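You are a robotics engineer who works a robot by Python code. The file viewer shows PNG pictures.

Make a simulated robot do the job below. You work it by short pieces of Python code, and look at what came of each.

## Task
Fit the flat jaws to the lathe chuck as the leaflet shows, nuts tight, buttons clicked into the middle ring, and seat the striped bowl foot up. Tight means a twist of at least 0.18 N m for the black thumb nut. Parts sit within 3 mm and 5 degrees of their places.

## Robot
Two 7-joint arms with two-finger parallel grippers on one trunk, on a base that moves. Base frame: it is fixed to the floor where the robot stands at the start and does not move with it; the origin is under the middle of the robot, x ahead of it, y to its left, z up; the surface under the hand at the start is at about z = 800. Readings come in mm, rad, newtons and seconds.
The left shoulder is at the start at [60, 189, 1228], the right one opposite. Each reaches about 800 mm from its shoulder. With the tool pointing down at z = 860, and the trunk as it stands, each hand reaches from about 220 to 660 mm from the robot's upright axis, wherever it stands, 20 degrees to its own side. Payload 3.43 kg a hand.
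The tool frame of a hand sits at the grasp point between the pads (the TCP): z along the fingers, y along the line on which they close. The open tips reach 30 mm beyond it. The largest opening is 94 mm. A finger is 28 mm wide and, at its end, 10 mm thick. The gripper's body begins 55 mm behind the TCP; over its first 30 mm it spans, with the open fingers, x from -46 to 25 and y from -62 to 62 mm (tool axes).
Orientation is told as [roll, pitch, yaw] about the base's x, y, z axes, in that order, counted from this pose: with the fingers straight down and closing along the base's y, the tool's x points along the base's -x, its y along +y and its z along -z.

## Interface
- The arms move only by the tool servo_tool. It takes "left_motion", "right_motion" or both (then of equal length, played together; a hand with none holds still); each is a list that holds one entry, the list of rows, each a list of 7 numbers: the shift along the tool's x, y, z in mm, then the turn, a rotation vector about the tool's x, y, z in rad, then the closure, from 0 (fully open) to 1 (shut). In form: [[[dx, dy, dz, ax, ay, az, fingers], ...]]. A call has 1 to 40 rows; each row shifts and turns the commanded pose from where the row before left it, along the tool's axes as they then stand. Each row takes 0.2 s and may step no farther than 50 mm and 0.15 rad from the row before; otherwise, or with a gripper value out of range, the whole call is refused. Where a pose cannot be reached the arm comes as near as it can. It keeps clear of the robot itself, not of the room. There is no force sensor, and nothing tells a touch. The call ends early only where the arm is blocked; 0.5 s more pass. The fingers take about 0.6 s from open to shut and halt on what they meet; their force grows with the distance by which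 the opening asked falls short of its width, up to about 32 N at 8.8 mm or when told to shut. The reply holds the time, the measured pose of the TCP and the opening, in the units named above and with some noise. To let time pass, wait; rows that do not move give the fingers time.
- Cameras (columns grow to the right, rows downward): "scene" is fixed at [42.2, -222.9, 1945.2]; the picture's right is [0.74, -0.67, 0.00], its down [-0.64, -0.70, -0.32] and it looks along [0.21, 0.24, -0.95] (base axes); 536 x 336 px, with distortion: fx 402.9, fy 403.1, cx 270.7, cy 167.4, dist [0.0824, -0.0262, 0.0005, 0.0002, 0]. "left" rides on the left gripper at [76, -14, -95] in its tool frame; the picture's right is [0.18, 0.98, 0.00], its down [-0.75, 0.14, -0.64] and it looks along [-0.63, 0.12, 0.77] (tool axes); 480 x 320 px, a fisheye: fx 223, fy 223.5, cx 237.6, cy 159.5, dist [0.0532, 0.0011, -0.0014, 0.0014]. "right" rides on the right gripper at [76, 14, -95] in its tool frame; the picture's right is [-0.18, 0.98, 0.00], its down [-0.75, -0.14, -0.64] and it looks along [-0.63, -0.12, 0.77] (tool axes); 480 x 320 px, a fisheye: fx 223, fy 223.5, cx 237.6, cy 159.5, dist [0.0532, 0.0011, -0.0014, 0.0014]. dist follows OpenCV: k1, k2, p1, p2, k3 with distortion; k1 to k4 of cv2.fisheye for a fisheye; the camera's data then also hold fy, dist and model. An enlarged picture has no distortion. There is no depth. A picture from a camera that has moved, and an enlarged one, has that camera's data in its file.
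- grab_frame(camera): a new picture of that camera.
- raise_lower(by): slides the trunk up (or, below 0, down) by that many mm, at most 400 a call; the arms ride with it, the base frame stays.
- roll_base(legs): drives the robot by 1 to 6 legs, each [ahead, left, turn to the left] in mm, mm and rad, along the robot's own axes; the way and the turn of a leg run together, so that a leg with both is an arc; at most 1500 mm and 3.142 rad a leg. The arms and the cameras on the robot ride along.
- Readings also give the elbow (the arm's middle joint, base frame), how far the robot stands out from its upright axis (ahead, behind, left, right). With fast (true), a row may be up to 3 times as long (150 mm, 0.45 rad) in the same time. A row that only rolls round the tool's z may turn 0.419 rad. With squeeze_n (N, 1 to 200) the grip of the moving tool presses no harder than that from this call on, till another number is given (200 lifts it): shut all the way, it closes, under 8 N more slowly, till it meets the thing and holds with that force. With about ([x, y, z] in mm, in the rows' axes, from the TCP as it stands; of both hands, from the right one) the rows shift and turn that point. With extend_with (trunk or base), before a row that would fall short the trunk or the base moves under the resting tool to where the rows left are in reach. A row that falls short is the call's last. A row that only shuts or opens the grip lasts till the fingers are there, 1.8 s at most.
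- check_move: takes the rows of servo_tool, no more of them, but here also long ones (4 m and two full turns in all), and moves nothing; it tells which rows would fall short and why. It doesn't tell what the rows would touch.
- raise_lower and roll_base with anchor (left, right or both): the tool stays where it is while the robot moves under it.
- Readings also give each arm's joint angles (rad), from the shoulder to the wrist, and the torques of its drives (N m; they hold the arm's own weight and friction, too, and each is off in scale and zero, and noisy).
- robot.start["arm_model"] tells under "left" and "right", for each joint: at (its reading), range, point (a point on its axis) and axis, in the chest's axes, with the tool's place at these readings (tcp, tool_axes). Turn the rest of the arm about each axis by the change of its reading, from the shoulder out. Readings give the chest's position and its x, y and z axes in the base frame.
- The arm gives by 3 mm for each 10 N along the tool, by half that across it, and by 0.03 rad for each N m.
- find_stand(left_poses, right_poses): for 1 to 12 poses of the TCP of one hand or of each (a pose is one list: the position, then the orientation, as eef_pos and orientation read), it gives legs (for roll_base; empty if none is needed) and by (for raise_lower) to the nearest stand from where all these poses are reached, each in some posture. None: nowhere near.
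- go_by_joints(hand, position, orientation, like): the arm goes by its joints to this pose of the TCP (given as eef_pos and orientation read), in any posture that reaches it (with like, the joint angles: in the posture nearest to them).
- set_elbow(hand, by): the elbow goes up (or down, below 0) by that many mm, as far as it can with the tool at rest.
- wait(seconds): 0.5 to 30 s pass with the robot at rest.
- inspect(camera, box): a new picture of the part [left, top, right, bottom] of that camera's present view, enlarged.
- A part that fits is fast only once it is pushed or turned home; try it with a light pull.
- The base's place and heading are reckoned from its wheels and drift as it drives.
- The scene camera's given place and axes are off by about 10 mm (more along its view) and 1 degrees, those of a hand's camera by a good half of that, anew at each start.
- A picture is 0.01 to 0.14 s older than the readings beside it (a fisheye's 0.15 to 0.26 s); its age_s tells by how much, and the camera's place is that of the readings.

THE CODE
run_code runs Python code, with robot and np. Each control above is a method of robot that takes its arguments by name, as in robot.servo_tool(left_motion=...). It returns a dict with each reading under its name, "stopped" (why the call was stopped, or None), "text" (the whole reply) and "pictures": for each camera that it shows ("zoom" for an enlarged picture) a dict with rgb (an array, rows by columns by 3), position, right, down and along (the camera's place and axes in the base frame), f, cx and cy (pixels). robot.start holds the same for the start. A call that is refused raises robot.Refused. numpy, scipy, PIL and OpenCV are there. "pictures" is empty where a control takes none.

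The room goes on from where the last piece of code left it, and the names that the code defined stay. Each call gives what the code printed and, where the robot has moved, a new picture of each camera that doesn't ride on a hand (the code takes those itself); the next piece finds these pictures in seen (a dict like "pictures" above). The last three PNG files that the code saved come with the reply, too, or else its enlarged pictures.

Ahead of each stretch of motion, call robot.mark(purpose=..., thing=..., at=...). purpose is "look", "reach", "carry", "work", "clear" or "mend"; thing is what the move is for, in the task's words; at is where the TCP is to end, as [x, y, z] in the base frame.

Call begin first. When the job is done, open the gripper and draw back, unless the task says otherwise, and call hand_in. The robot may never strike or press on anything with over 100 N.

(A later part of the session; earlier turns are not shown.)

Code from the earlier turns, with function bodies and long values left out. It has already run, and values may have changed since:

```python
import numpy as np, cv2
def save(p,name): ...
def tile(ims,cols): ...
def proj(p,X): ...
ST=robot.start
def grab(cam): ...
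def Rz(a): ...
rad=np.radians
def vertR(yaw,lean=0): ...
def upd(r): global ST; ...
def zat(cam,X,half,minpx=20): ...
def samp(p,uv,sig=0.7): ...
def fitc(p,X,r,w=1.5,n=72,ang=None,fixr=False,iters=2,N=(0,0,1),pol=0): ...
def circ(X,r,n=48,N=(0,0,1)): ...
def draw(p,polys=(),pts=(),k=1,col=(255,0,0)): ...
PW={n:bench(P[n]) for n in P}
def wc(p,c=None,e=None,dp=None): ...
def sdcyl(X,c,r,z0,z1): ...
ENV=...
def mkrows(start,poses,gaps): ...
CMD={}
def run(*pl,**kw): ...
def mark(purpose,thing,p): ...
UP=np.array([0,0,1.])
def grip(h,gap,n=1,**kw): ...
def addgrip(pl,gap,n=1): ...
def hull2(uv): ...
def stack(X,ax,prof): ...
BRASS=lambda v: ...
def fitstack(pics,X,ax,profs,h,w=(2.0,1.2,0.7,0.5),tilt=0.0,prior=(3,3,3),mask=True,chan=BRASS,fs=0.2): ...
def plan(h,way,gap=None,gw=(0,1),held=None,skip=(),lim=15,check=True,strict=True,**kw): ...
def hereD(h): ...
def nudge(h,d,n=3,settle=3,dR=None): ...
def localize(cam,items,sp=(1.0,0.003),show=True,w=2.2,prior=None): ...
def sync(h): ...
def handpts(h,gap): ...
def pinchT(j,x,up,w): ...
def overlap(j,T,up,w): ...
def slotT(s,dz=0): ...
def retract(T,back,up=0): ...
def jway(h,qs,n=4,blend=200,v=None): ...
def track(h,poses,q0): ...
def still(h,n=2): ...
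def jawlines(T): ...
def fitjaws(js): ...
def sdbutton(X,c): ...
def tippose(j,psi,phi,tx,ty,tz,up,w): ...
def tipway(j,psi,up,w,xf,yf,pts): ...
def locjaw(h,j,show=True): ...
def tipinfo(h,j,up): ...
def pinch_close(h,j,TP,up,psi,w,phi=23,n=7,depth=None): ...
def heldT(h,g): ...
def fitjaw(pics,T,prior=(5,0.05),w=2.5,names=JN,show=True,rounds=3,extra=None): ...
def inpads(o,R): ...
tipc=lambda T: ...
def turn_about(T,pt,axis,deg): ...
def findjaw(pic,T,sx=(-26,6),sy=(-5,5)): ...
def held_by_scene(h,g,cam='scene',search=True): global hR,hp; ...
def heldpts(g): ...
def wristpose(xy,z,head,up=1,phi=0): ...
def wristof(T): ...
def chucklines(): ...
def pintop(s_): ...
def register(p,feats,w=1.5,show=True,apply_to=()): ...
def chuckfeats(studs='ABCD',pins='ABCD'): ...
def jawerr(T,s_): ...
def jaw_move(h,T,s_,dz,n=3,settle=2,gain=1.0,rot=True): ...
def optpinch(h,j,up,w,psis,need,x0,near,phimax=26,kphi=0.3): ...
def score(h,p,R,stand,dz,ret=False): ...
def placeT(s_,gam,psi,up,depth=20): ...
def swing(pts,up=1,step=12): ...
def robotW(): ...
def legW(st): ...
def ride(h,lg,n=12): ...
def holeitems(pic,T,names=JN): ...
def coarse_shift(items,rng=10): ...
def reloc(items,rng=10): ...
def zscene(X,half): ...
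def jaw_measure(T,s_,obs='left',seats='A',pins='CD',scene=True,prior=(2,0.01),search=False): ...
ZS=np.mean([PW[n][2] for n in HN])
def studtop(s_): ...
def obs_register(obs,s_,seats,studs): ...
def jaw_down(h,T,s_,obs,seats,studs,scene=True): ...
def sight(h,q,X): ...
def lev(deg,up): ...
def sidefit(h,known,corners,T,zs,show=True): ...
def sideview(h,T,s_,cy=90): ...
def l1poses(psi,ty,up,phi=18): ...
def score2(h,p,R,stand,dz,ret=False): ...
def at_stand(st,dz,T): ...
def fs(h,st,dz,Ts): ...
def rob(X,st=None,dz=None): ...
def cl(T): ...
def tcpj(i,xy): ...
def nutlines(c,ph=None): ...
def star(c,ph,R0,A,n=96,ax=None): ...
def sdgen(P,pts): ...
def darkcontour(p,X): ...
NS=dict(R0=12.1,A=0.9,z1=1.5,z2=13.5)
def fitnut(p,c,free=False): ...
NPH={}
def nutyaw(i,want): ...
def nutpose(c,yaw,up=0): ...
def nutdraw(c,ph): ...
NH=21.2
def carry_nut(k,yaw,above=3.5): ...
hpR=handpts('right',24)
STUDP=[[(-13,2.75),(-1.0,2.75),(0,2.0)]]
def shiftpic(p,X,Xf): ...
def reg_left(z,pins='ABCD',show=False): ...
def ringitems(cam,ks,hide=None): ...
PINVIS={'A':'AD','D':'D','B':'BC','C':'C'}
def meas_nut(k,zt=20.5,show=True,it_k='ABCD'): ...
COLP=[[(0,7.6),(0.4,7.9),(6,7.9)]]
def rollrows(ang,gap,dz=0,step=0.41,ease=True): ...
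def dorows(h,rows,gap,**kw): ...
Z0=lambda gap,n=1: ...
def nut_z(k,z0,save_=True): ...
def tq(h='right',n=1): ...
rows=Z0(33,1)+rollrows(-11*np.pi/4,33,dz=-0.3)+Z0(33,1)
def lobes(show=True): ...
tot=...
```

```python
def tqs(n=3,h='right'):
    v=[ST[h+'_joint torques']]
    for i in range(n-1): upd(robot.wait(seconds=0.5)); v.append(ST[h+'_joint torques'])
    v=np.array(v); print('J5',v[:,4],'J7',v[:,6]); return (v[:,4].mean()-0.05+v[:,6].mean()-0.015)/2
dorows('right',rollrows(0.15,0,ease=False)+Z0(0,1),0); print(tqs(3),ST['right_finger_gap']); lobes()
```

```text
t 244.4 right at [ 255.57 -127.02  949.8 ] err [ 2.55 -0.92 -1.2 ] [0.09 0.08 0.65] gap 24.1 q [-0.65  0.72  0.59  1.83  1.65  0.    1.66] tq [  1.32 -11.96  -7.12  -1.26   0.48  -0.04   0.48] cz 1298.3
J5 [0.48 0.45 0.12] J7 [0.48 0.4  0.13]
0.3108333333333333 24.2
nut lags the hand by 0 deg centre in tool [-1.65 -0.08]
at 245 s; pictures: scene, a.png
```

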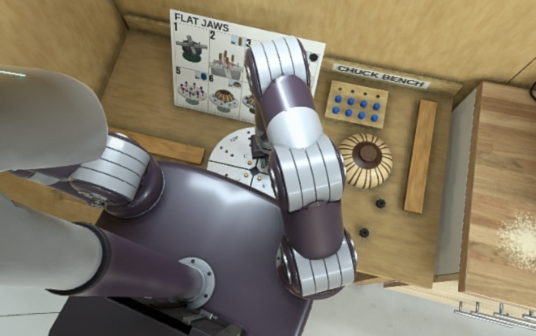

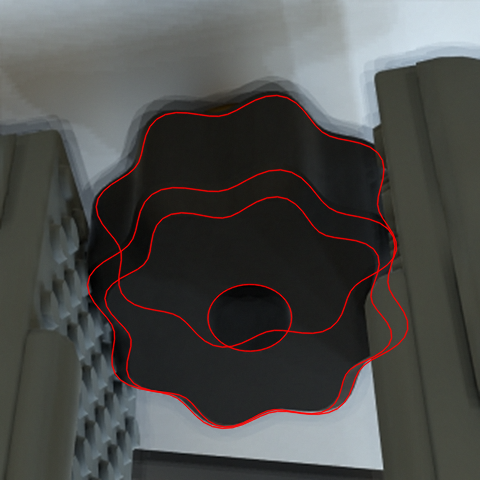

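```python
def yawof(R): return np.degrees(np.arctan2(-R[1,0],-R[0,0]))
def reach_nut(i,want):
    p0,R0_=CMD['right']; y=nutyaw(i,want); c=PW['nut%d'%i]; Th=nutpose(c,y,16); y0=yawof(R0_); dy=(y-y0+30)%360-30
    mid=np.r_[p0[:2]*0.45+Th[0][:2]*0.55+[10,0],968]
    way=[(p0+16*UP,R0_,8,100),(p0+[0,-15,36],vertR(rad(y0+0.04*dy)),25,160),(mid,vertR(rad(y0+0.52*dy)),110),(Th[0]+35*UP,vertR(rad(y0+0.97*dy)),30),(*Th,0,100)]
    pl=plan('right',way,gap=38,gw=(1,3),lim=14,w=0.72,v=240); print('robot',min(rob(np.r_[hpR['cam'],hpR['wrist'][:80]]@R_.T+p).min() for p,R_ in pl['poses']))
    return pl,y
def pick_nut(i,y):
    c=PW['nut%d'%i]; z=zat('right',c-5*UP,22); ob=localize('right',[(z,c,3.4)],sp=(1.5,0.001),w=2.8)
    assert len(ob)==1 and abs(ob[0][3]-3.4)<0.12
    Tg=nutpose(c,y); sync('right'); pl=plan('right',[(Tg[0]+7*UP,Tg[1],5),(*Tg,0,60)],check=False); addgrip(pl,0,2); run(pl,squeeze_n=200)
    z2=zat('right',c-5*UP,22); p,R=hereD('right'); Xf,rr,rms,inl=fitc(z2,p+R@[0,0,20.5],3.4,2.0,iters=3); print('hole in tool axes',R.T@(Xf-p),rr,inl)
    save(tile([draw(z,nutdraw(c,NPH[i])[:4]),draw(z2,nutdraw(Xf,NPH[i])[:4])],2),'b.png'); ENV.pop('nut%d'%i,None)
    assert 23<ST['right_finger_gap']<24.6
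ENV['nutA']=lambda X:sdcyl(X,studtop('A'),13.4,ZS+10,ZS+31)
mark('clear','thumb nut',CMD['right'][0]+30*UP); grip('right',33,1)
pl,y3=reach_nut(3,0); mark('reach','thumb nut',nutpose(PW['nut3'],y3)[0]); addgrip(pl,38,3); run(pl)
zl_=zat('left',studtop('A')-4*UP,22); save(tile([zl_['rgb'],grab('right')['rgb']],2),'a.png')
```

```text
t 246.0 right at [ 255.12 -128.21  950.72] err [ 2.1  -2.11 -0.28] [-0.13  0.17 -0.17] gap 33.1 q [-0.65  0.72  0.59  1.83  1.66  0.    1.67] tq [  0.47 -12.01  -6.92  -1.47   0.04   0.    -0.01] cz 1298.4
right 23 rows; clearance {('finger', 'studs'): (13.7, 0), ('finger', 'pins'): (12.2, 0), ('finger', 'nutA'): (1.3, 0), ('finger', 'nut3'): (8.0, 22)}
robot 103.75591629926132
t 251.3 right at [ 235.74 -462.59  857.06] err [ 0.29 -3.68 -0.11] [-0.14 -0.05  0.07] gap 37.0 q [ 0.49  0.98  0.78  1.38 -0.27  0.   -0.28] tq [  0.53 -12.56  -5.88  -1.76   0.07   0.06   0.01] cz 1307.2
at 251 s; pictures: scene, a.png
```

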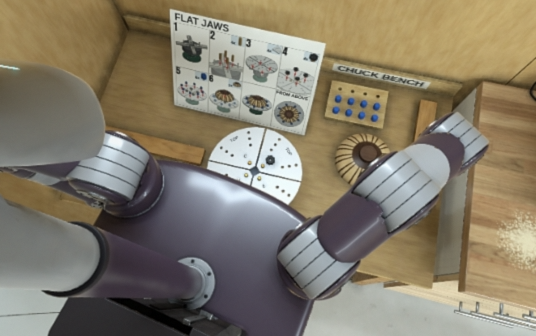

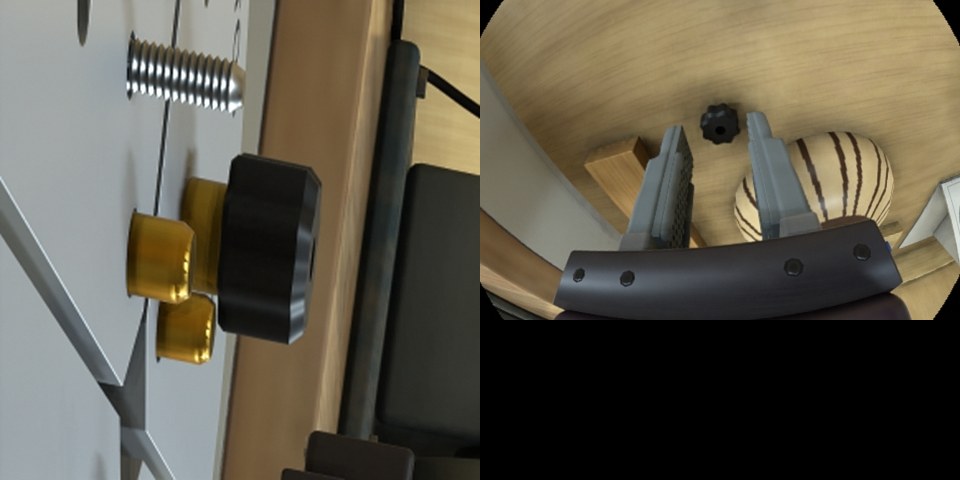

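```python
dzN=ST['chest position'][2]-1228
pick_nut(3,y3)
pl,tgt=carry_nut('B',183.5,above=3.0)
print('orbit',min(rob(hpR['cam']@vertR(rad(a_)).T+tgt-10*UP).min() for a_ in range(0,360,15)))
mark('carry','thumb nut',tgt-13*UP); addgrip(pl,0,3); run(pl)
e=meas_nut('B'); print(e)
```

```text
right loc n=1 [0.29 0.16 0.21] [ 0. -0. -0.] maxres 0.0 r [3.38] true-cmd [ 0.49 -2.06  0.15]
t 252.8 right at [ 235.43 -460.24  839.11] err [-0.03 -1.33 -2.07] [-0.07  0.09  0.02] gap 24.3 q [ 0.48  1.02  0.82  1.3  -0.27  0.   -0.28] tq [  0.71 -12.82  -5.95  -1.34   0.04   0.02   0.  ] cz 1307.2
hole in tool axes [-1.92 -0.33 20.5 ] 3.474642441146759 1.0
right 29 rows; clearance {('finger', 'table'): (17.3, 0), ('held', 'table'): (5.6, 0), ('held', 'studs'): (6.3, 28), ('held', 'pins'): (13.5, 28), ('finger', 'studs'): (17.3, 28), ('held', 'jawB'): (16.6, 28)}
robot 35.572429630535765
orbit 19.971878116439456
t 259.3 right at [ 185.86 -126.95  967.43] err [ 1.84  0.11 -0.79] [ 0.19 -0.12 -0.16] gap 24.3 q [-0.79  0.29  1.18  1.67 -1.28 -0.   -1.31] tq [ 0.3  -8.15 -6.85 -0.9   0.07  0.04  0.03] cz 1306.8
right loc n=11 [-0.64  0.3  -2.12] [-0.05  0.15  0.13] maxres 2.4 r [4.33 4.33 4.32 4.29 4.31 4.28 4.28 4.28 4.26 4.29 4.29] true-cmd [ 0.67  0.68 -2.56]
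own [-1.32  0.6  -0.06] (r 3.48 in 0.94) tool [-1.99 -0.31 20.5 ] | side: across 1.18 (own -1.30) z 0.73 inl 0.76
[-0.08  0.64  0.73]
at 259 s; pictures: scene, b.png, a.png
```

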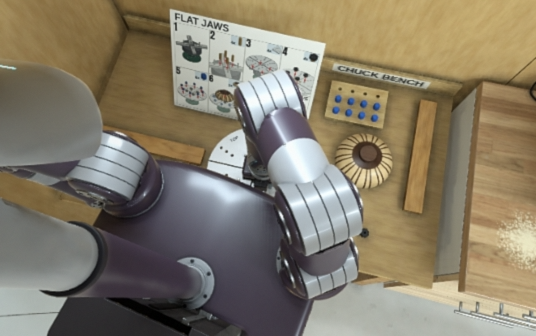

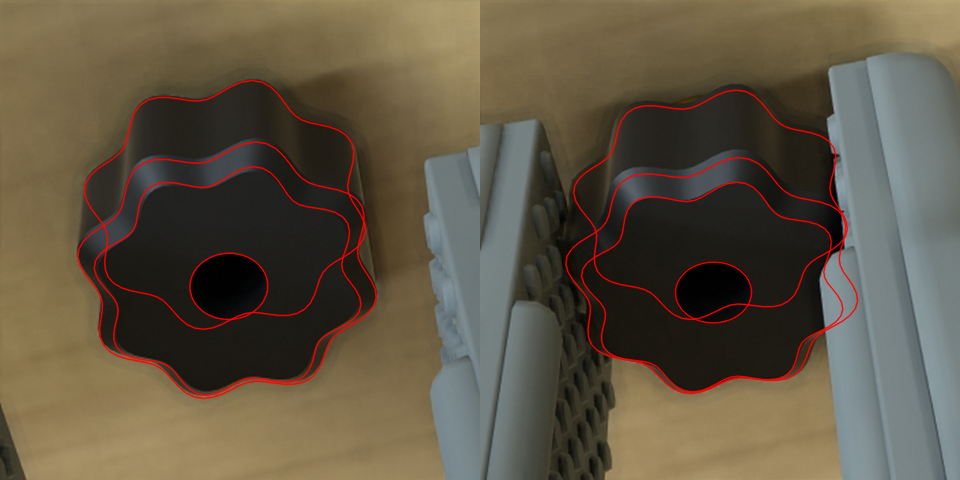

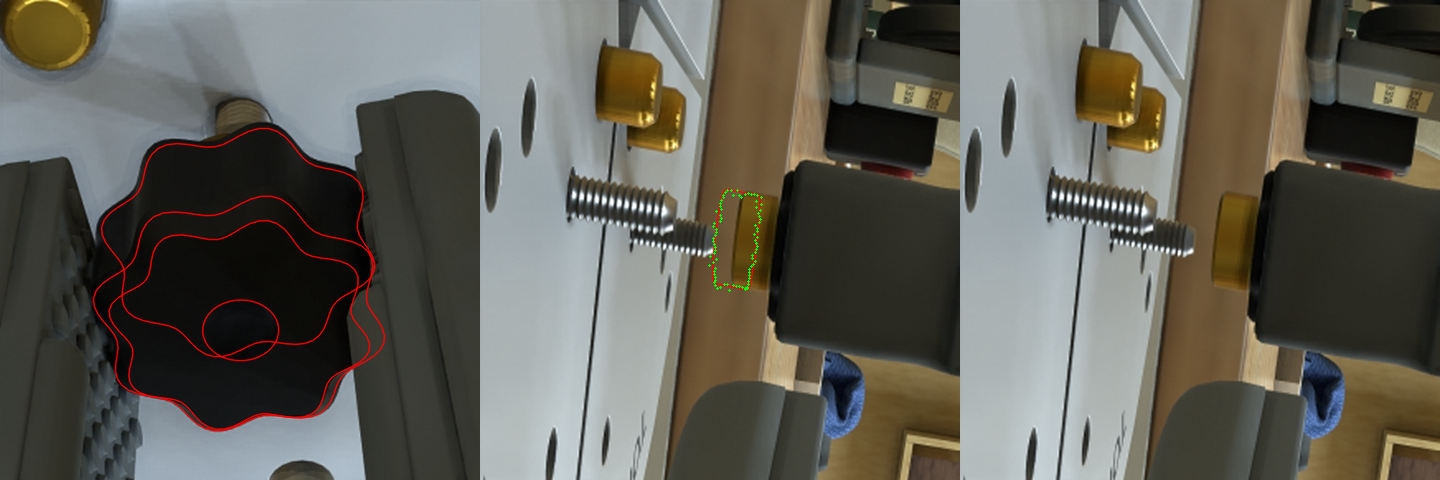

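```python
def nut_in_tool(pic=None):
    p,R=hereD('right'); zt=20.; c=p+R@[0,0,zt]; z=zat('right',c+R@[0,0,8],22); o=wc(z)['position']
    Xf,rr,rms,inl=fitc(z,c,3.4,2.5,iters=3)
    for i in range(2):
        Xf=o+(Xf-o)*3.385/rr; Xf,rr,rms,inl=fitc(z,Xf,3.385,0.7,iters=2)
    return Xf,z,R.T@(Xf-p),inl
def meas_nut(k,show=True):
    it=ringitems('right','ABCD'); localize('right',it,sp=(1.2,0.002),w=2.2,show=show)
    p,R=hereD('right'); Xf,zr_,t,inl=nut_in_tool(); own=Xf-NH*UP-studtop(k)
    zl_=zat('left',studtop(k)+2*UP,22); reg_left(zl_,PINVIS[k])
    Xn,a,im2,inl2=fitstack([zl_],Xf-NH*UP,UP,COLP,'left',w=(1.6,1.0,0.6),mask=False,chan=BRASS,prior=(1,1,2))
    v=studtop(k)-wc(zl_)['position']; v[2]=0; v/=np.linalg.norm(v); n=np.array([-v[1],v[0],0]); d=Xn-studtop(k)
    print('own',own,'tool',t,'inl %.2f | side: across %.2f (own %.2f) z %.2f inl %.2f'%(inl,d@n,own@n,d[2],inl2))
    im=im2[0]; cv2.polylines(im,[np.round(hull2(proj(wc(zl_),stack(studtop(k),UP,STUDP[0])))*16).astype(np.int32)],True,(0,0,255),1,cv2.LINE_AA,4)
    save(tile([draw(zr_,nutdraw(Xf,rad(yawof(R)-22.5))[:4]+[circ(studtop(k)-14.15*UP,3.6)]),im,zl_['rgb']],3),'a.png')
    e=own+n*(d@n-own@n)*0.6; e[2]=(d[2]+own[2])/2; return e
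e=meas_nut('B'); print(e)
```

```text
right loc n=11 [-0.63  0.3  -2.13] [-0.05  0.15  0.13] maxres 2.4 r [4.33 4.32 4.32 4.28 4.3  4.28 4.27 4.28 4.27 4.28 4.29] true-cmd [ 0.67  0.68 -2.56]
own [0.94 0.33 2.95] tool [ 0.25  0.09 17.48] inl 0.85 | side: across 1.25 (own 0.95) z 4.12 inl 0.93
[1.12 0.33 3.54]
at 259 s; pictures: a.png
```

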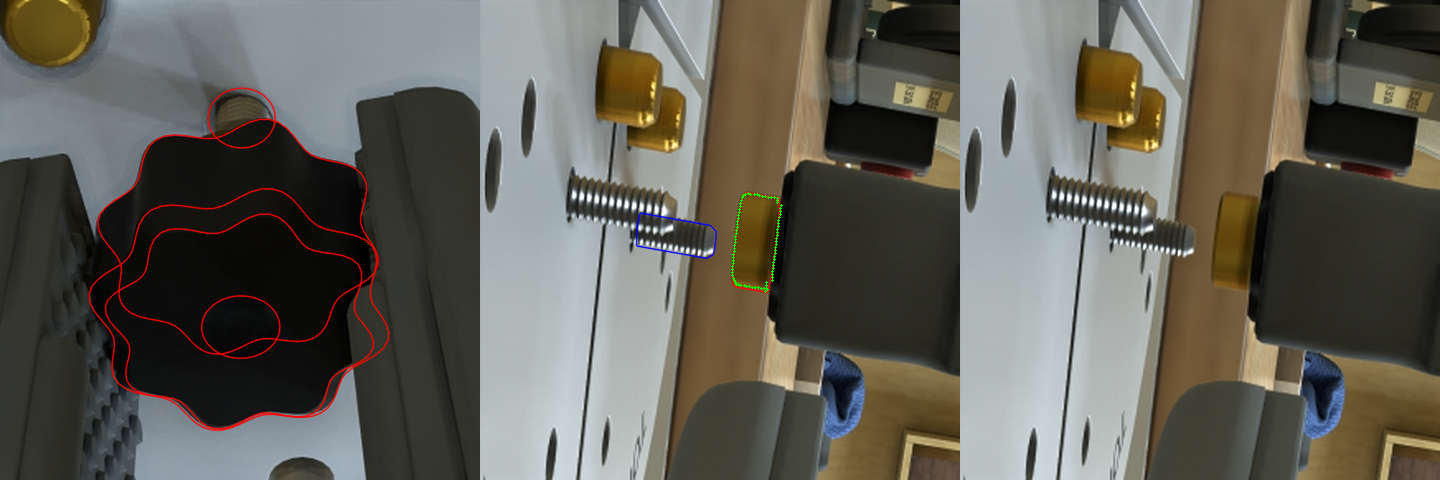

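```python
nudge('right',[-0.9,-0.3,-2.0],n=2,settle=2); e=meas_nut('B'); print(e)
def set_nut(k,e,pre=0.8):
    p,R=CMD['right']; d=np.array([-0.85*e[0],-0.85*e[1],0]); tot=e[2]+10.15+pre
    zs=[min(e[2]*0.5,1.0),e[2]+1.0,e[2]+4,e[2]+7.5,e[2]+9.8,tot]
    poses=[(p+d-z_*UP,R) for z_ in zs]; pl=dict(h='right',rows=mkrows((p,R),poses,0),end=poses[-1],gap=0); addgrip(pl,0,2)
    t0=np.array(ST['right_joint torques']); run(pl); print('torque change',np.array(ST['right_joint torques'])-t0); return meas_nut(k)
if np.hypot(*e[:2])<1.0 and 0.8<e[2]<4: e=set_nut('B',e); print(e)
```

```text
t 260.2 right at [ 183.9  -126.52  964.99] err [ 0.78  0.85 -1.23] [ 0.19 -0.11 -0.13] gap 24.3 q [-0.79  0.28  1.19  1.67 -1.28 -0.   -1.31] tq [ 0.76 -8.44 -6.66 -0.98  0.01  0.03 -0.01] cz 1306.8
asked [-0.9 -0.3 -2. ] moved [-1.96  0.43 -2.44]
right loc n=11 [-0.05  0.25 -0.86] [-0.08  0.13  0.09] maxres 2.7 r [4.32 4.32 4.32 4.25 4.29 4.27 4.28 4.28 4.27 4.28 4.29] true-cmd [ 0.54  0.7  -1.54]
own [ 0.41 -0.    2.63] tool [ 0.76  0.16 16.83] inl 0.97 | side: across 0.18 (own 0.41) z 3.01 inl 0.92
[ 0.27 -0.    2.82]
t 261.9 right at [ 184.04 -127.43  952.79] err [ 1.15 -0.07  0.34] [-0.18 -0.14 -0.17] gap 24.3 q [-0.79  0.3   1.24  1.6  -1.27  0.   -1.31] tq [ 0.16 -8.73 -6.81 -1.93  0.05 -0.62 -0.02] cz 1306.4
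torque change [-0.6  -0.29 -0.15 -0.95  0.04 -0.65 -0.01]
right loc n=12 [-0.52  0.61 -0.45] [-0.08  0.15  0.14] maxres 2.8 r [4.32 4.32 4.31 4.27 4.31 4.31 4.26 4.28 4.28 4.26 4.28 4.28] true-cmd [ 0.56  0.76 -0.26]
own [  0.15  -0.08 -10.12] tool [ 0.69  0.19 17.09] inl 0.93 | side: across 0.36 (own 0.14) z -10.33 inl 0.62
[  0.28  -0.08 -10.23]
at 262 s; pictures: scene, a.png
```

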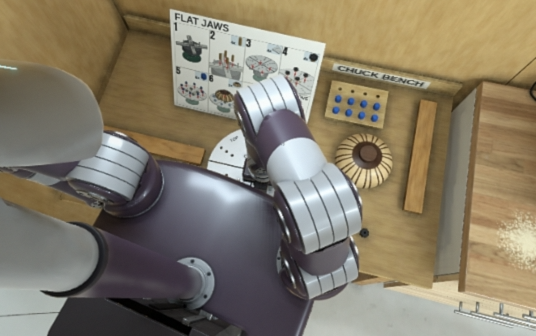

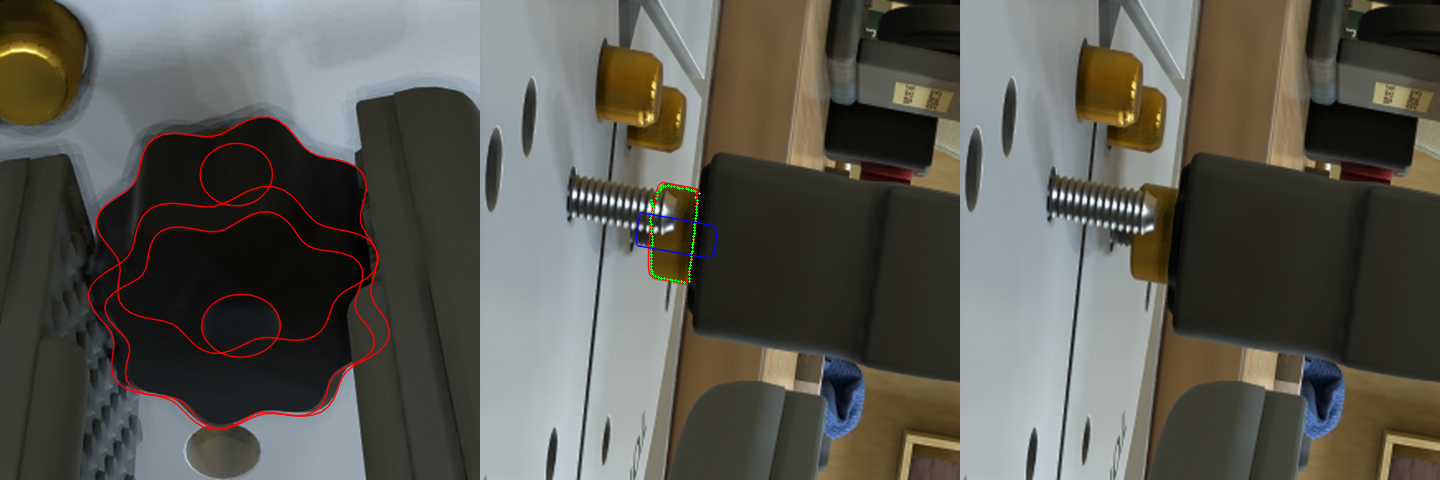

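```python
def jsum(): q=ST['right_joint angles']; return q[4]+q[6]
def go(rows,gap,**kw):
    t=robot.check_move(right_motion=[rows])['text']; assert 'every row' in t,t
    return dorows('right',rows,gap,**kw)
mark('work','thumb nut',CMD['right'][0]-2*UP)
TOT=5.55-jsum(); go(rollrows(TOT,0,dz=TOT/6.283+0.1)+Z0(0,1),0); print('twist',tq(),'turns',TOT/6.283)
print('gap',nut_z('B',-11.5))
```

```text
t 266.5 right at [ 184.66 -127.63  952.32] err [ 1.77 -0.27  1.26] [-0.23 -0.06  0.09] gap 24.3 q [-0.79  0.3   1.25  1.58  2.78 -0.01  2.77] tq [ 0.25 -7.4  -6.77 -1.94  0.12  0.18  0.02] cz 1306.4
twist (np.float64(0.12), np.float64(0.02)) turns 1.2939678497533023
gap under collar 3.01 inl 0.52
gap 3.0082028398920784
at 267 s; pictures: scene, b.png
```

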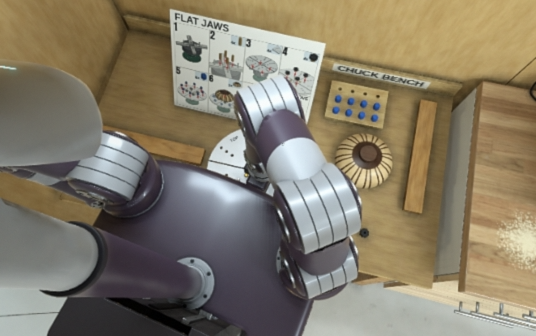

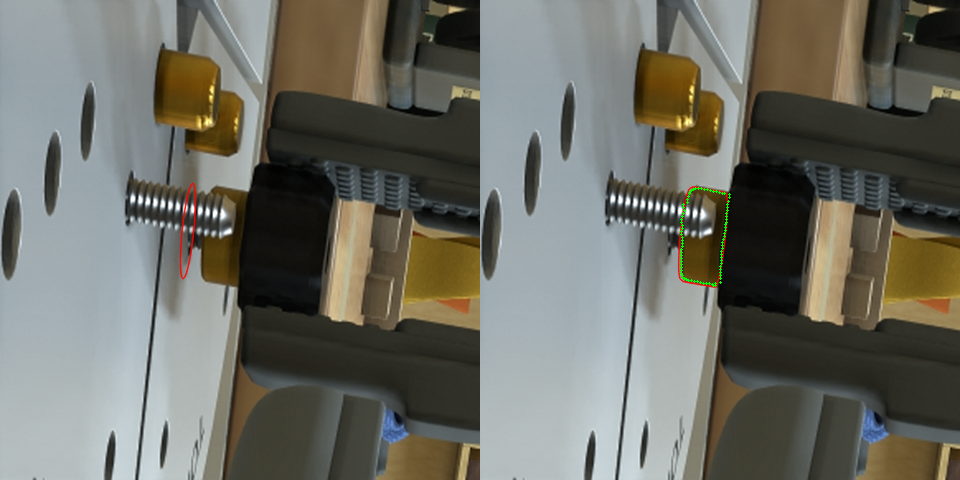

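```python
go(Z0(33,1)+rollrows(-14*np.pi/4,33,dz=-3.4)+Z0(0,1),0,squeeze_n=200)
go(rollrows(14*np.pi/4,0,dz=1.75)+Z0(0,1),0); TOT+=14*np.pi/4; print('twist',tq(),'turns',TOT/6.283)
print('gap',nut_z('B',-13.0)); print(nut_in_tool()[2])
```

```text
t 273.5 right at [ 184.88 -127.48  952.78] err [ 1.98 -0.12 -1.68] [-0.01 -0.13  0.12] gap 24.3 q [-0.78  0.3   1.25  1.59 -2.71  0.   -2.75] tq [ 0.87 -8.16 -4.89 -0.37 -0.02 -0.43 -0.04] cz 1307.0
t 279.5 right at [ 183.84 -125.96  950.53] err [ 0.95  1.4  -2.18] [ 0.18  0.11 -0.63] gap 24.3 q [-0.79  0.33  1.22  1.61  2.79  0.01  2.77] tq [ 0.83 -7.42 -6.2  -1.46  0.11  0.22  0.02] cz 1307.2
twist (np.float64(0.11), np.float64(0.02)) turns 3.044019463244354
gap under collar 1.64 inl 0.80
gap 1.6401974741301046
[ 1.16  0.11 18.21]
at 279 s; pictures: scene, b.png
```

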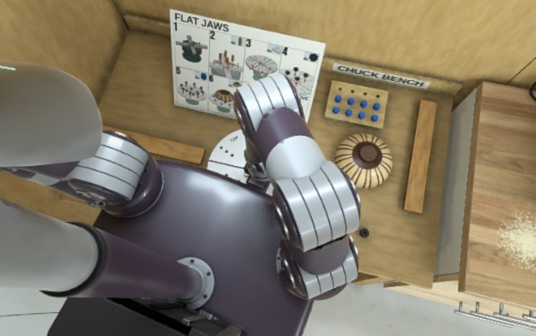

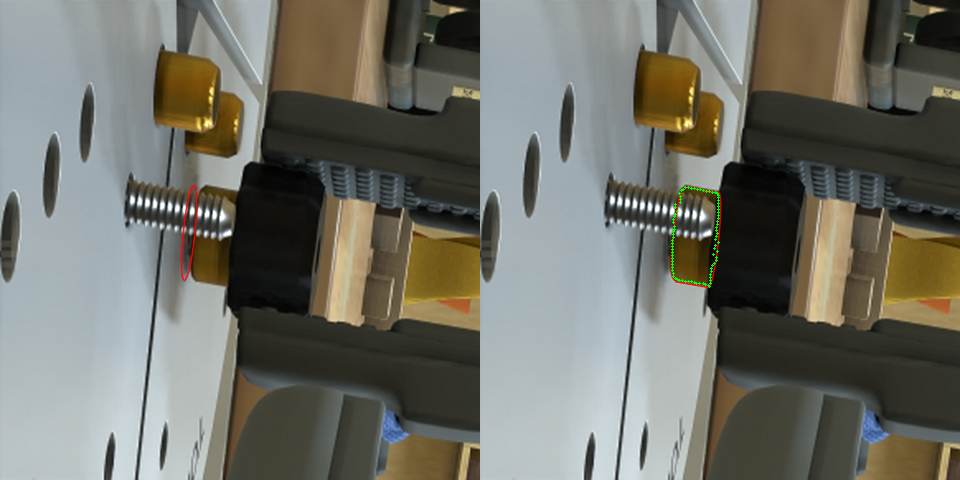

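```python
go(Z0(33,1)+rollrows(-13*np.pi/4,33,dz=-1.8)+Z0(0,1),0)
a_=3.88*6.283-TOT; go(rollrows(a_,0,dz=a_/6.283),0); TOT+=a_; print('twist',tq(),'turns',TOT/6.283)
print('gap',nut_z('B',-13.6)); print(nut_in_tool()[2])
def twist(): v=ST['right_joint torques']; return (v[4]-0.05+v[6]-0.015)/2
```

```text
t 285.8 right at [ 184.69 -126.77  953.13] err [ 1.8   0.59 -1.39] [-0.27 -0.22 -0.15] gap 24.3 q [-0.79  0.31  1.23  1.6  -2.31  0.01 -2.35] tq [ 0.67 -8.45 -7.17 -0.81  0.12  0.    0.02] cz 1307.2
t 289.3 right at [ 184.24 -126.47  952.26] err [ 1.35  0.89 -1.41] [-0.22  0.24 -0.67] gap 24.3 q [-0.79  0.34  1.22  1.59  0.18 -0.01  0.42] tq [  0.17 -10.25  -8.84  -3.12   0.    -0.78  -0.02] cz 1310.2
twist (np.float64(0.0), np.float64(-0.02)) turns 3.8800000000000003
gap under collar 0.68 inl 0.81
gap 0.6835241253436379
[-0.04  0.05 19.79]
at 289 s; pictures: scene, b.png
```

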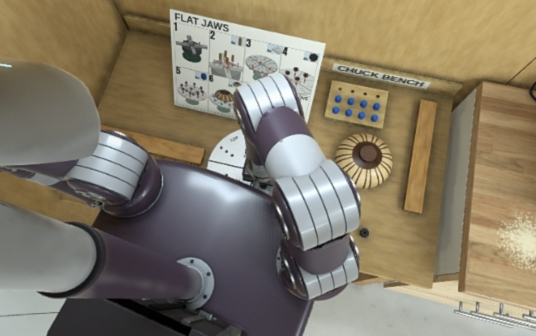

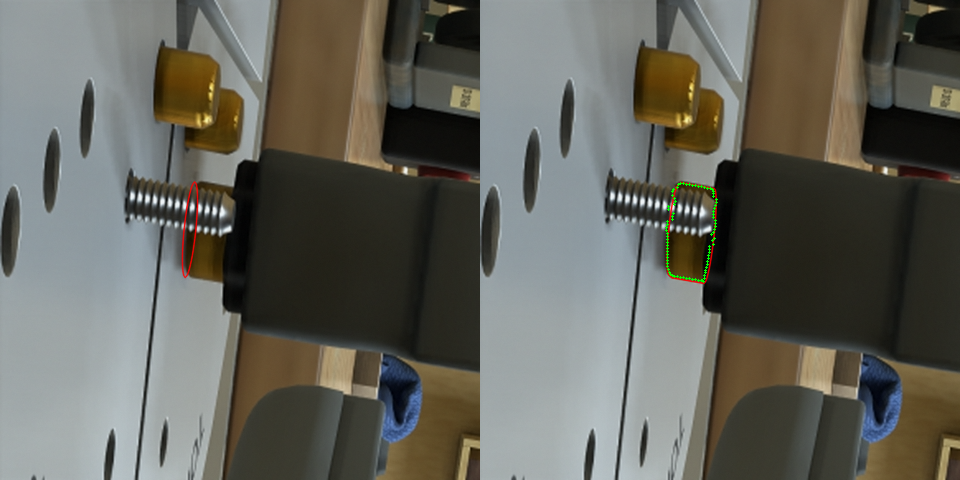

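```python
import io,contextlib
def tighten(maxang=5.0,step=0.25):
    global TOT
    a0=TOT; log=[]
    while TOT-a0<maxang and jsum()<5.5:
        t=twist(); st=step if t<0.12 else float(np.clip((0.40-t)/1.5,0.06,0.18))
        with contextlib.redirect_stdout(io.StringIO()): dorows('right',[[0,0,st/6.283,0,0,st,1]],0)
        TOT+=st; log.append((round(TOT/6.283,3),round(twist(),2),ST['right_finger_gap']))
        if twist()>0.33 or ST['right_finger_gap']>25: break
    print(log); print(ST['right_joint torques'],ST['time_s'])
tighten(); lobes(); nut_z('B',-14)
```

```text
[(3.92, 0.04, 24.3), (3.96, -0.0, 24.3), (3.999, 0.04, 24.3), (4.039, 0.21, 24.3), (4.06, 0.36, 24.3)]
[0.75, -9.65, -7.1, -2.19, 0.41, -0.26, 0.37] 291.9
nut lags the hand by 0 deg centre in tool [-0.44  0.01]
gap under collar 0.76 inl 0.78
at 292 s; pictures: scene, a.png, b.png
```

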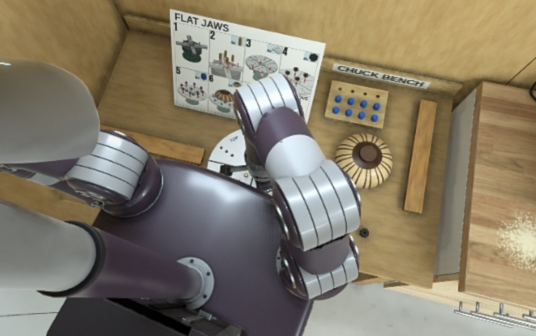

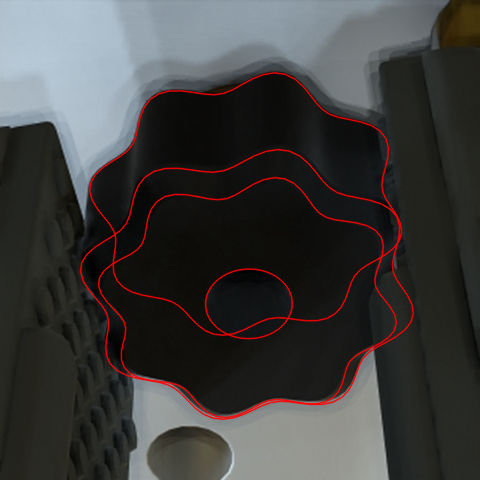

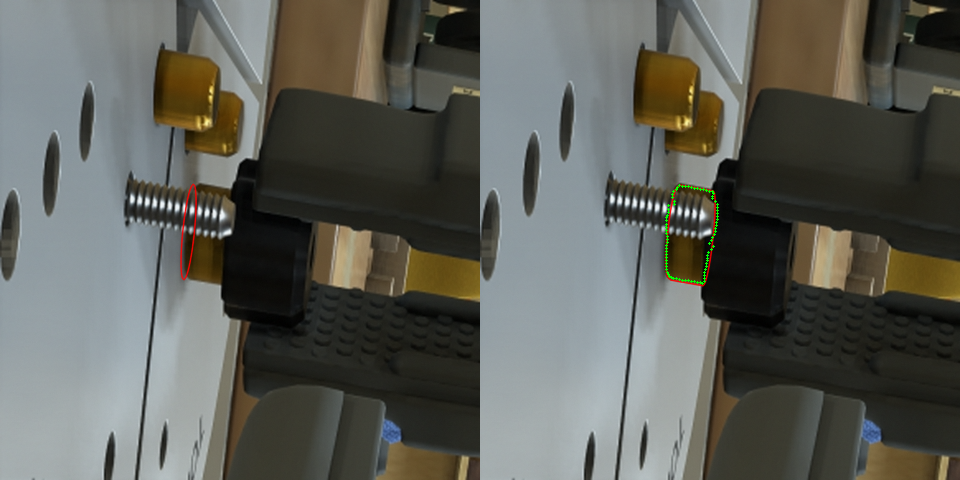

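```python
NTIP=9.0
ENV['nutB']=lambda X:sdcyl(X,studtop('B'),13.4,ZS+10,ZS+31)
mark('clear','thumb nut',CMD['right'][0]+30*UP); grip('right',33,1); dzN=ST['chest position'][2]-1228
pl,y2=reach_nut(2,45); mark('reach','thumb nut',nutpose(PW['nut2'],y2)[0]); addgrip(pl,38,3); run(pl)
pick_nut(2,y2)
pl,tgt=carry_nut('D',183.5,above=3.0)
```

```text
t 292.5 right at [ 185.35 -126.81  951.14] err [ 2.46  0.56 -2.36] [-0.41  0.15  0.03] gap 33.0 q [-0.79  0.34  1.23  1.58  0.75 -0.    0.97] tq [ 0.45 -8.61 -6.87 -0.77  0.11 -0.03  0.02] cz 1311.1
right 18 rows; clearance {('finger', 'nutB'): (2.1, 0), ('finger', 'nut2'): (8.7, 17)}
robot -1.4241522153724304
t 297.4 right at [ 142.03 -427.18  854.71] err [ 1.48 -1.02 -3.45] [ 0.02 -0.18 -0.03] gap 37.0 q [ 0.62  0.51  1.67  0.97 -0.32 -0.01 -1.33] tq [ 0.1  -7.8  -4.66 -1.53  0.12  0.12  0.01] cz 1312.3
right loc n=1 [-0.5   0.26  0.07] [ 0.  0. -0.] maxres 0.0 r [3.41] true-cmd [ 0.56 -0.06 -1.83]
t 298.9 right at [ 141.   -427.28  841.43] err [ 0.46 -1.12 -0.73] [ 0.06 -0.11 -0.1 ] gap 24.1 q [ 0.63  0.58  1.68  0.89 -0.32 -0.   -1.33] tq [ 0.61 -8.8  -4.25 -1.87  0.    0.09 -0.01] cz 1312.3
hole in tool axes [ 0.28 -0.   20.5 ] 3.397185711727113 1.0
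right 21 rows; clearance {('held', 'table'): (9.2, 0), ('held', 'nutA'): (12.2, 14), ('held', 'studs'): (6.4, 20), ('finger', 'studs'): (17.9, 20), ('held', 'pins'): (13.8, 20), ('held', 'jawD'): (17.6, 20)}
robot 59.02464363636545
at 299 s; pictures: scene, b.png
```

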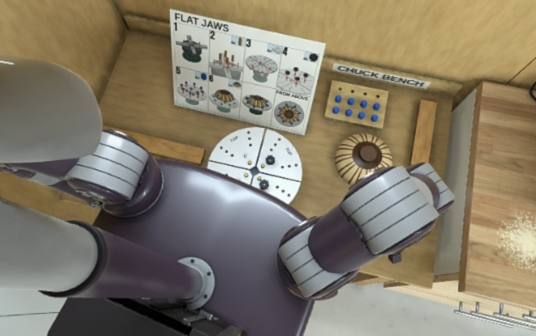

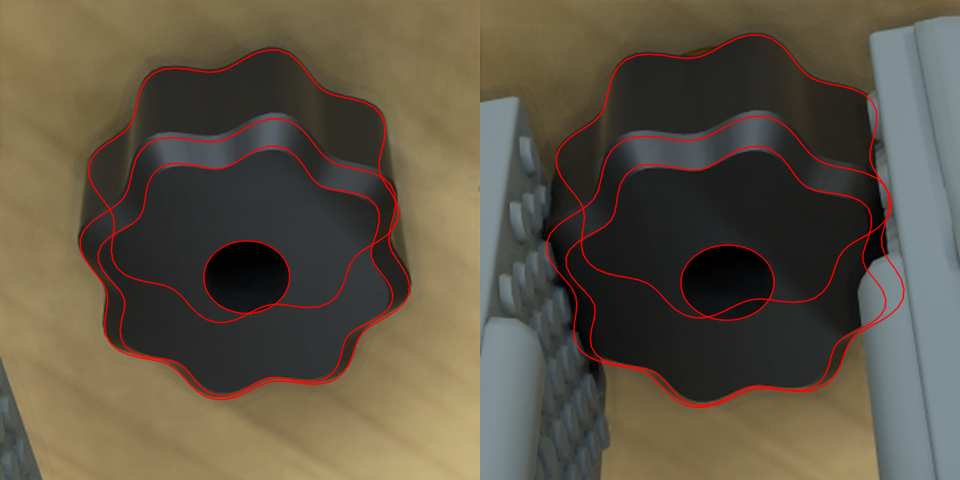

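```python
mark('carry','thumb nut',tgt-13*UP); addgrip(pl,0,3); run(pl)
e=meas_nut('D'); print(e)
if np.hypot(*e[:2])>0.7:
    nudge('right',[-0.8*e[0],-0.8*e[1],min(0,2.2-e[2])],n=2,settle=2); e=meas_nut('D'); print(e)
```

```text
t 304.6 right at [255.65 -58.73 967.27] err [ 0.75 -1.78 -1.96] [-0.24  0.06  0.03] gap 24.1 q [-0.83  1.11 -0.12  2.1  -0.03  0.05 -2.51] tq [  0.41 -13.59  -6.35  -1.09   0.    -0.06   0.01] cz 1312.9
right loc n=9 [ 0.14  0.27 -1.83] [ 0.02  0.06 -0.1 ] maxres 1.0 r [4.33 4.32 4.31 4.3  4.3  4.3  4.35 4.34 4.33] true-cmd [ 0.68 -0.84 -2.9 ]
own [ 1.83 -1.34  1.86] tool [ 1.15  0.16 19.23] inl 0.90 | side: across 1.26 (own 1.35) z 1.71 inl 0.83
[ 1.77 -1.36  1.78]
t 305.4 right at [253.62 -57.7  968.71] err [ 0.14 -1.83 -0.51] [-0.29  0.13  0.06] gap 24.1 q [-0.84  1.11 -0.12  2.11 -0.03  0.04 -2.5 ] tq [  0.69 -13.23  -6.54  -1.34   0.1   -0.04  -0.02] cz 1312.9
asked [-1.42  1.09  0.  ] moved [-2.04  1.04  1.44]
right loc n=10 [ 0.65 -0.05 -1.77] [-0.03  0.64 -0.12] maxres 3.9 r [4.33 4.35 4.33 4.03 4.32 4.32 4.31 4.32 4.33 4.32] true-cmd [ 0.58 -1.42 -2.06]
own [ 0.11 -0.75  2.72] tool [ 1.15  0.16 19.21] inl 0.92 | side: across -0.74 (own -0.11) z 2.64 inl 0.82
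[-0.25 -0.87  2.68]
at 305 s; pictures: scene, a.png
```

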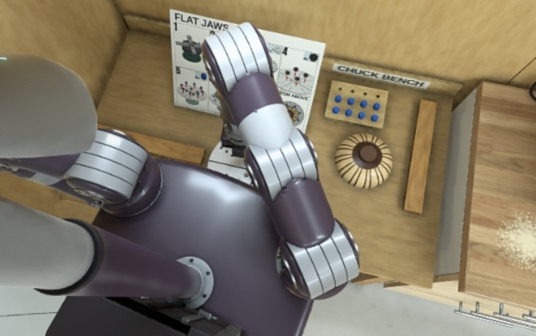

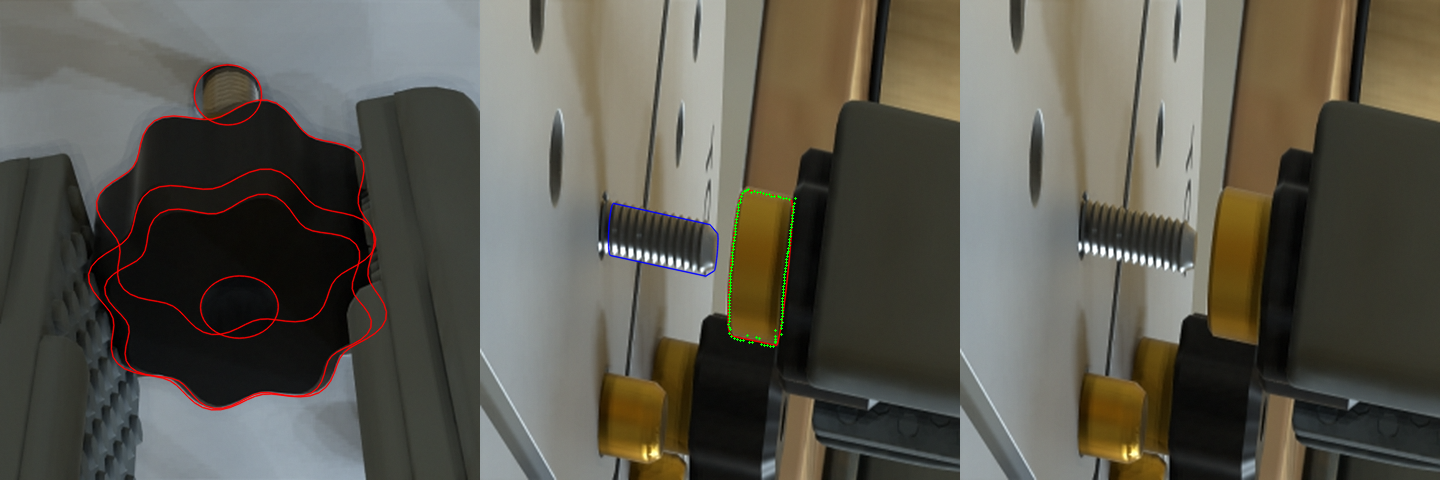

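```python
e=set_nut('D',np.array([-0.45,-0.6,2.68]),pre=1.0); print(e)
print([l for l in ST['text'].split('\n') if 'allow' in l])
for a_ in(5.3,8.0): print(a_,robot.check_move(right_motion=[rollrows(a_,0,dz=1.3)])['text'])
```

```text
t 307.1 right at [254.99 -57.08 954.53] err [ 1.13 -1.73 -0.86] [-0.23  0.15 -0.06] gap 24.1 q [-0.84  1.14 -0.11  2.07 -0.05  0.04 -2.48] tq [ -1.33 -13.28  -6.87  -2.88   0.07  -0.73  -0.03] cz 1313.2
torque change [-2.02 -0.05 -0.33 -1.54 -0.03 -0.69 -0.01]
right loc n=10 [-0.06 -0.53 -0.26] [-0.03  0.04 -0.08] maxres 6.2 r [4.32 4.32 4.32 4.27 4.3  4.3  4.29 4.35 4.35 4.33] true-cmd [ 0.26 -1.35 -0.74]
own [ 0.39 -0.31 -9.95] tool [ 1.2   0.2  19.38] inl 0.96 | side: across 0.16 (own 0.28) z -10.15 inl 0.83
[  0.32  -0.33 -10.05]
["right joints allow a turn about the tool's z of: [5.76, -0.698]"]
5.3 every row is in reach
8.0 right hand would fall short: row 16, 17, 18 (row 16: joint 7 at its end (1 is at the shoulder); short by 1.0 mm and 0.401 rad; another posture of the arm reaches the last pose; with extend_with the robot looks for a place from which the rows are in reach)
at 307 s; pictures: scene, a.png
```

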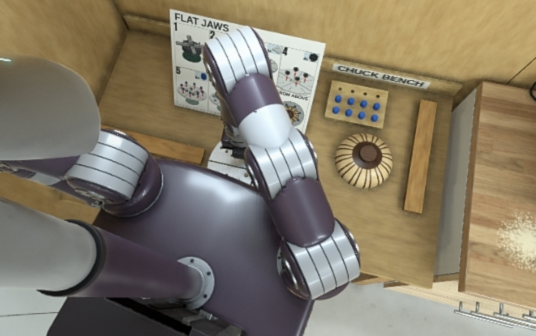

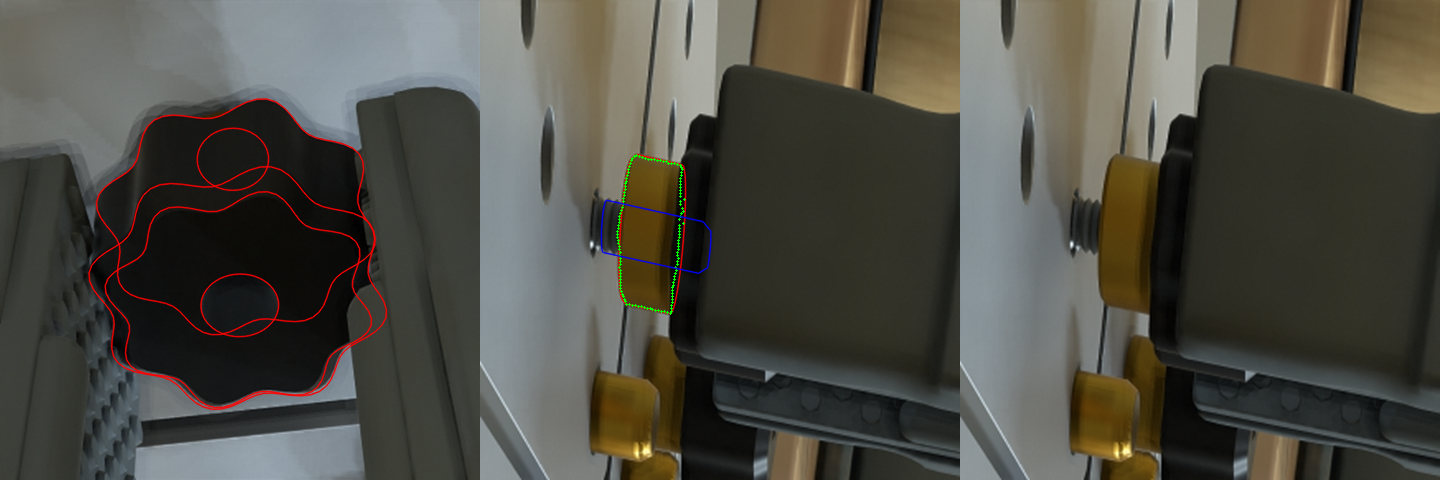

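```python
def rollabout(ang,gap,dz,c):
    rows=rollrows(ang,gap,dz); c=np.r_[c,0]
    for r in rows: s_=c-Rz(r[5])@c; r[0]=float(s_[0]); r[1]=float(s_[1])
    return rows
mark('work','thumb nut',CMD['right'][0]-3*UP)
TOT=2.78-jsum()
try: go(rollabout(TOT,0,TOT/6.283+0.1,[1.0,0.1]),0)
except robot.Refused as ex: print('refused',ex); go(rollrows(TOT,0,dz=TOT/6.283+0.1),0)
print('twist',twist(),'turns',TOT/6.283)
go(Z0(33,1)+rollrows(-7*np.pi/4,33,dz=-1.5)+Z0(33,2),33); print('gap',nut_z('D',-11)); print(nut_in_tool()[2]); lobes()
```

```text
t 310.7 right at [255.3  -58.26 954.18] err [ 1.04 -2.06 -0.27] [-0.03 -0.19 -0.3 ] gap 24.1 q [-0.84  1.23 -0.18  2.09  1.79 -0.    0.99] tq [ -0.18 -14.17  -7.22  -3.18   0.07   0.36   0.08] cz 1328.7
twist 0.0425 turns 0.8456151519974534
t 314.7 right at [256.1  -57.87 955.71] err [ 1.83 -1.67 -0.24] [-0.03 -0.21  0.09] gap 33.0 q [-0.83  1.2  -0.13  2.07 -1.04  0.   -1.68] tq [  0.46 -13.99  -6.67  -1.43   0.14   0.07   0.05] cz 1327.0
gap under collar 3.30 inl 0.91
gap 3.301993885456568
[-0.22 -0.08 19.96]
nut lags the hand by 0 deg centre in tool [-0.39 -0.16]
at 315 s; pictures: scene, b.png, a.png
```

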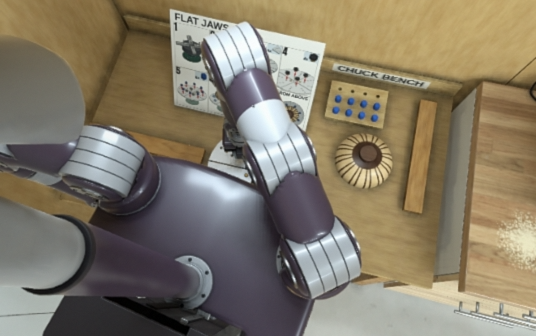

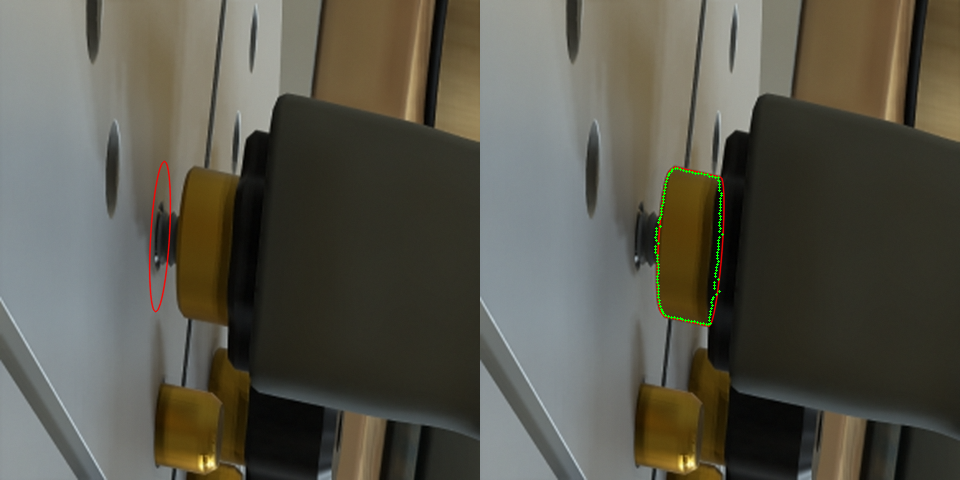

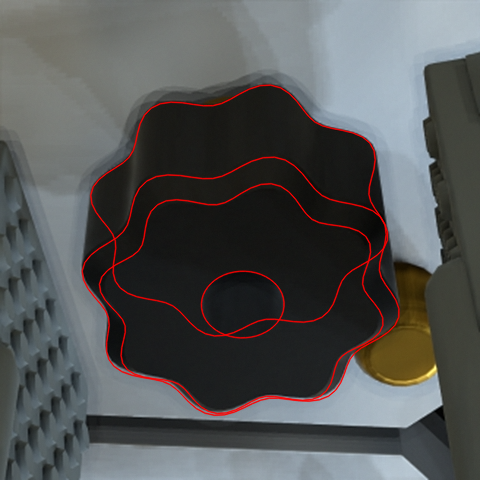

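```python
go(rollrows(-3*np.pi/4,33)+Z0(0,1),0)
a_=5.5-jsum(); go(rollrows(a_,0,dz=a_/6.283),0); TOT+=a_; print('twist',twist(),'turns',TOT/6.283)
go(Z0(33,1)+rollrows(-14*np.pi/4,33,dz=-0.3)+Z0(0,1),0)
a_=3.96*6.283-TOT; assert jsum()+a_<4.9; go(rollrows(a_,0,dz=a_/6.283),0); TOT+=a_; print('twist',twist(),'turns',TOT/6.283)
tighten(maxang=2.0); lobes(); nut_z('D',-14)
```

```text
t 317.0 right at [255.71 -57.1  954.46] err [ 1.45 -0.9  -1.5 ] [ 0.15 -0.14 -0.14] gap 23.8 q [-0.83  1.18 -0.08  2.04 -2.25 -0.   -2.83] tq [  0.87 -13.42  -5.62  -0.54   0.11  -0.15   0.05] cz 1327.0
t 322.9 right at [255.08 -56.76 952.92] err [ 0.81 -0.56 -1.35] [ 0.05 -0.42 -0.44] gap 23.8 q [-0.84  1.16 -0.09  2.06  2.88 -0.01  2.63] tq [  1.25 -14.57  -6.81  -1.22   0.05  -0.21   0.03] cz 1317.4
twist 0.0075 turns 2.529364953047907
Traceback (most recent call last):
  File "code190", line 4, in <module>
    go(Z0(33,1)+rollrows(-14*np.pi/4,33,dz=-0.3)+Z0(0,1),0)
    ~~^^^^^^^^^^^^^^^^^^^^^^^^^^^^^^^^^^^^^^^^^^^^^^^^^^^^^
  File "code182", line 4, in go
    t=robot.check_move(right_motion=[rows])['text']; assert 'every row' in t,t
                                                            ^^^^^^^^^^^^^^^^
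AssertionError: right hand would fall short: row 20, 28 (row 20: joint 7 at its end (1 is at the shoulder); short by 2.0 mm and 0.349 rad; another posture of the arm reaches the last pose; with extend_with the robot looks for a place from which the rows are in reach)
at 323 s; pictures: scene
```

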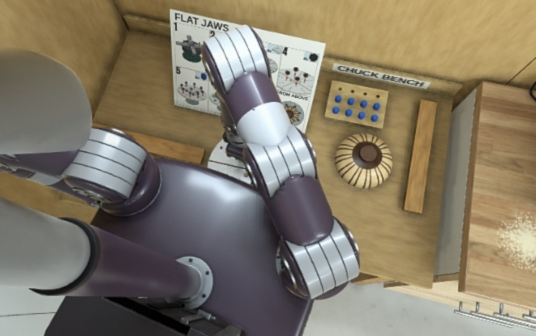

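```python
for n in(13,12,10,8,7):
    print(n,robot.check_move(right_motion=[Z0(33,1)+rollrows(-n*np.pi/4,33,dz=-0.3)+Z0(0,1)])['text'][:120])
print([l for l in ST['text'].split('\n') if 'allow' in l])
```

```text
13 right hand would fall short: row 20 (row 20: joint 7 at its end (1 is at the shoulder); short by 3.0 mm and 0.349 rad; a
12 right hand would fall short: row 20 (row 20: joint 7 at its end (1 is at the shoulder); short by 3.0 mm and 0.349 rad; a
10 every row is in reach
8 every row is in reach
7 every row is in reach
["right joints allow a turn about the tool's z of: [0.349, -6.283]"]
at 323 s; pictures: scene
```

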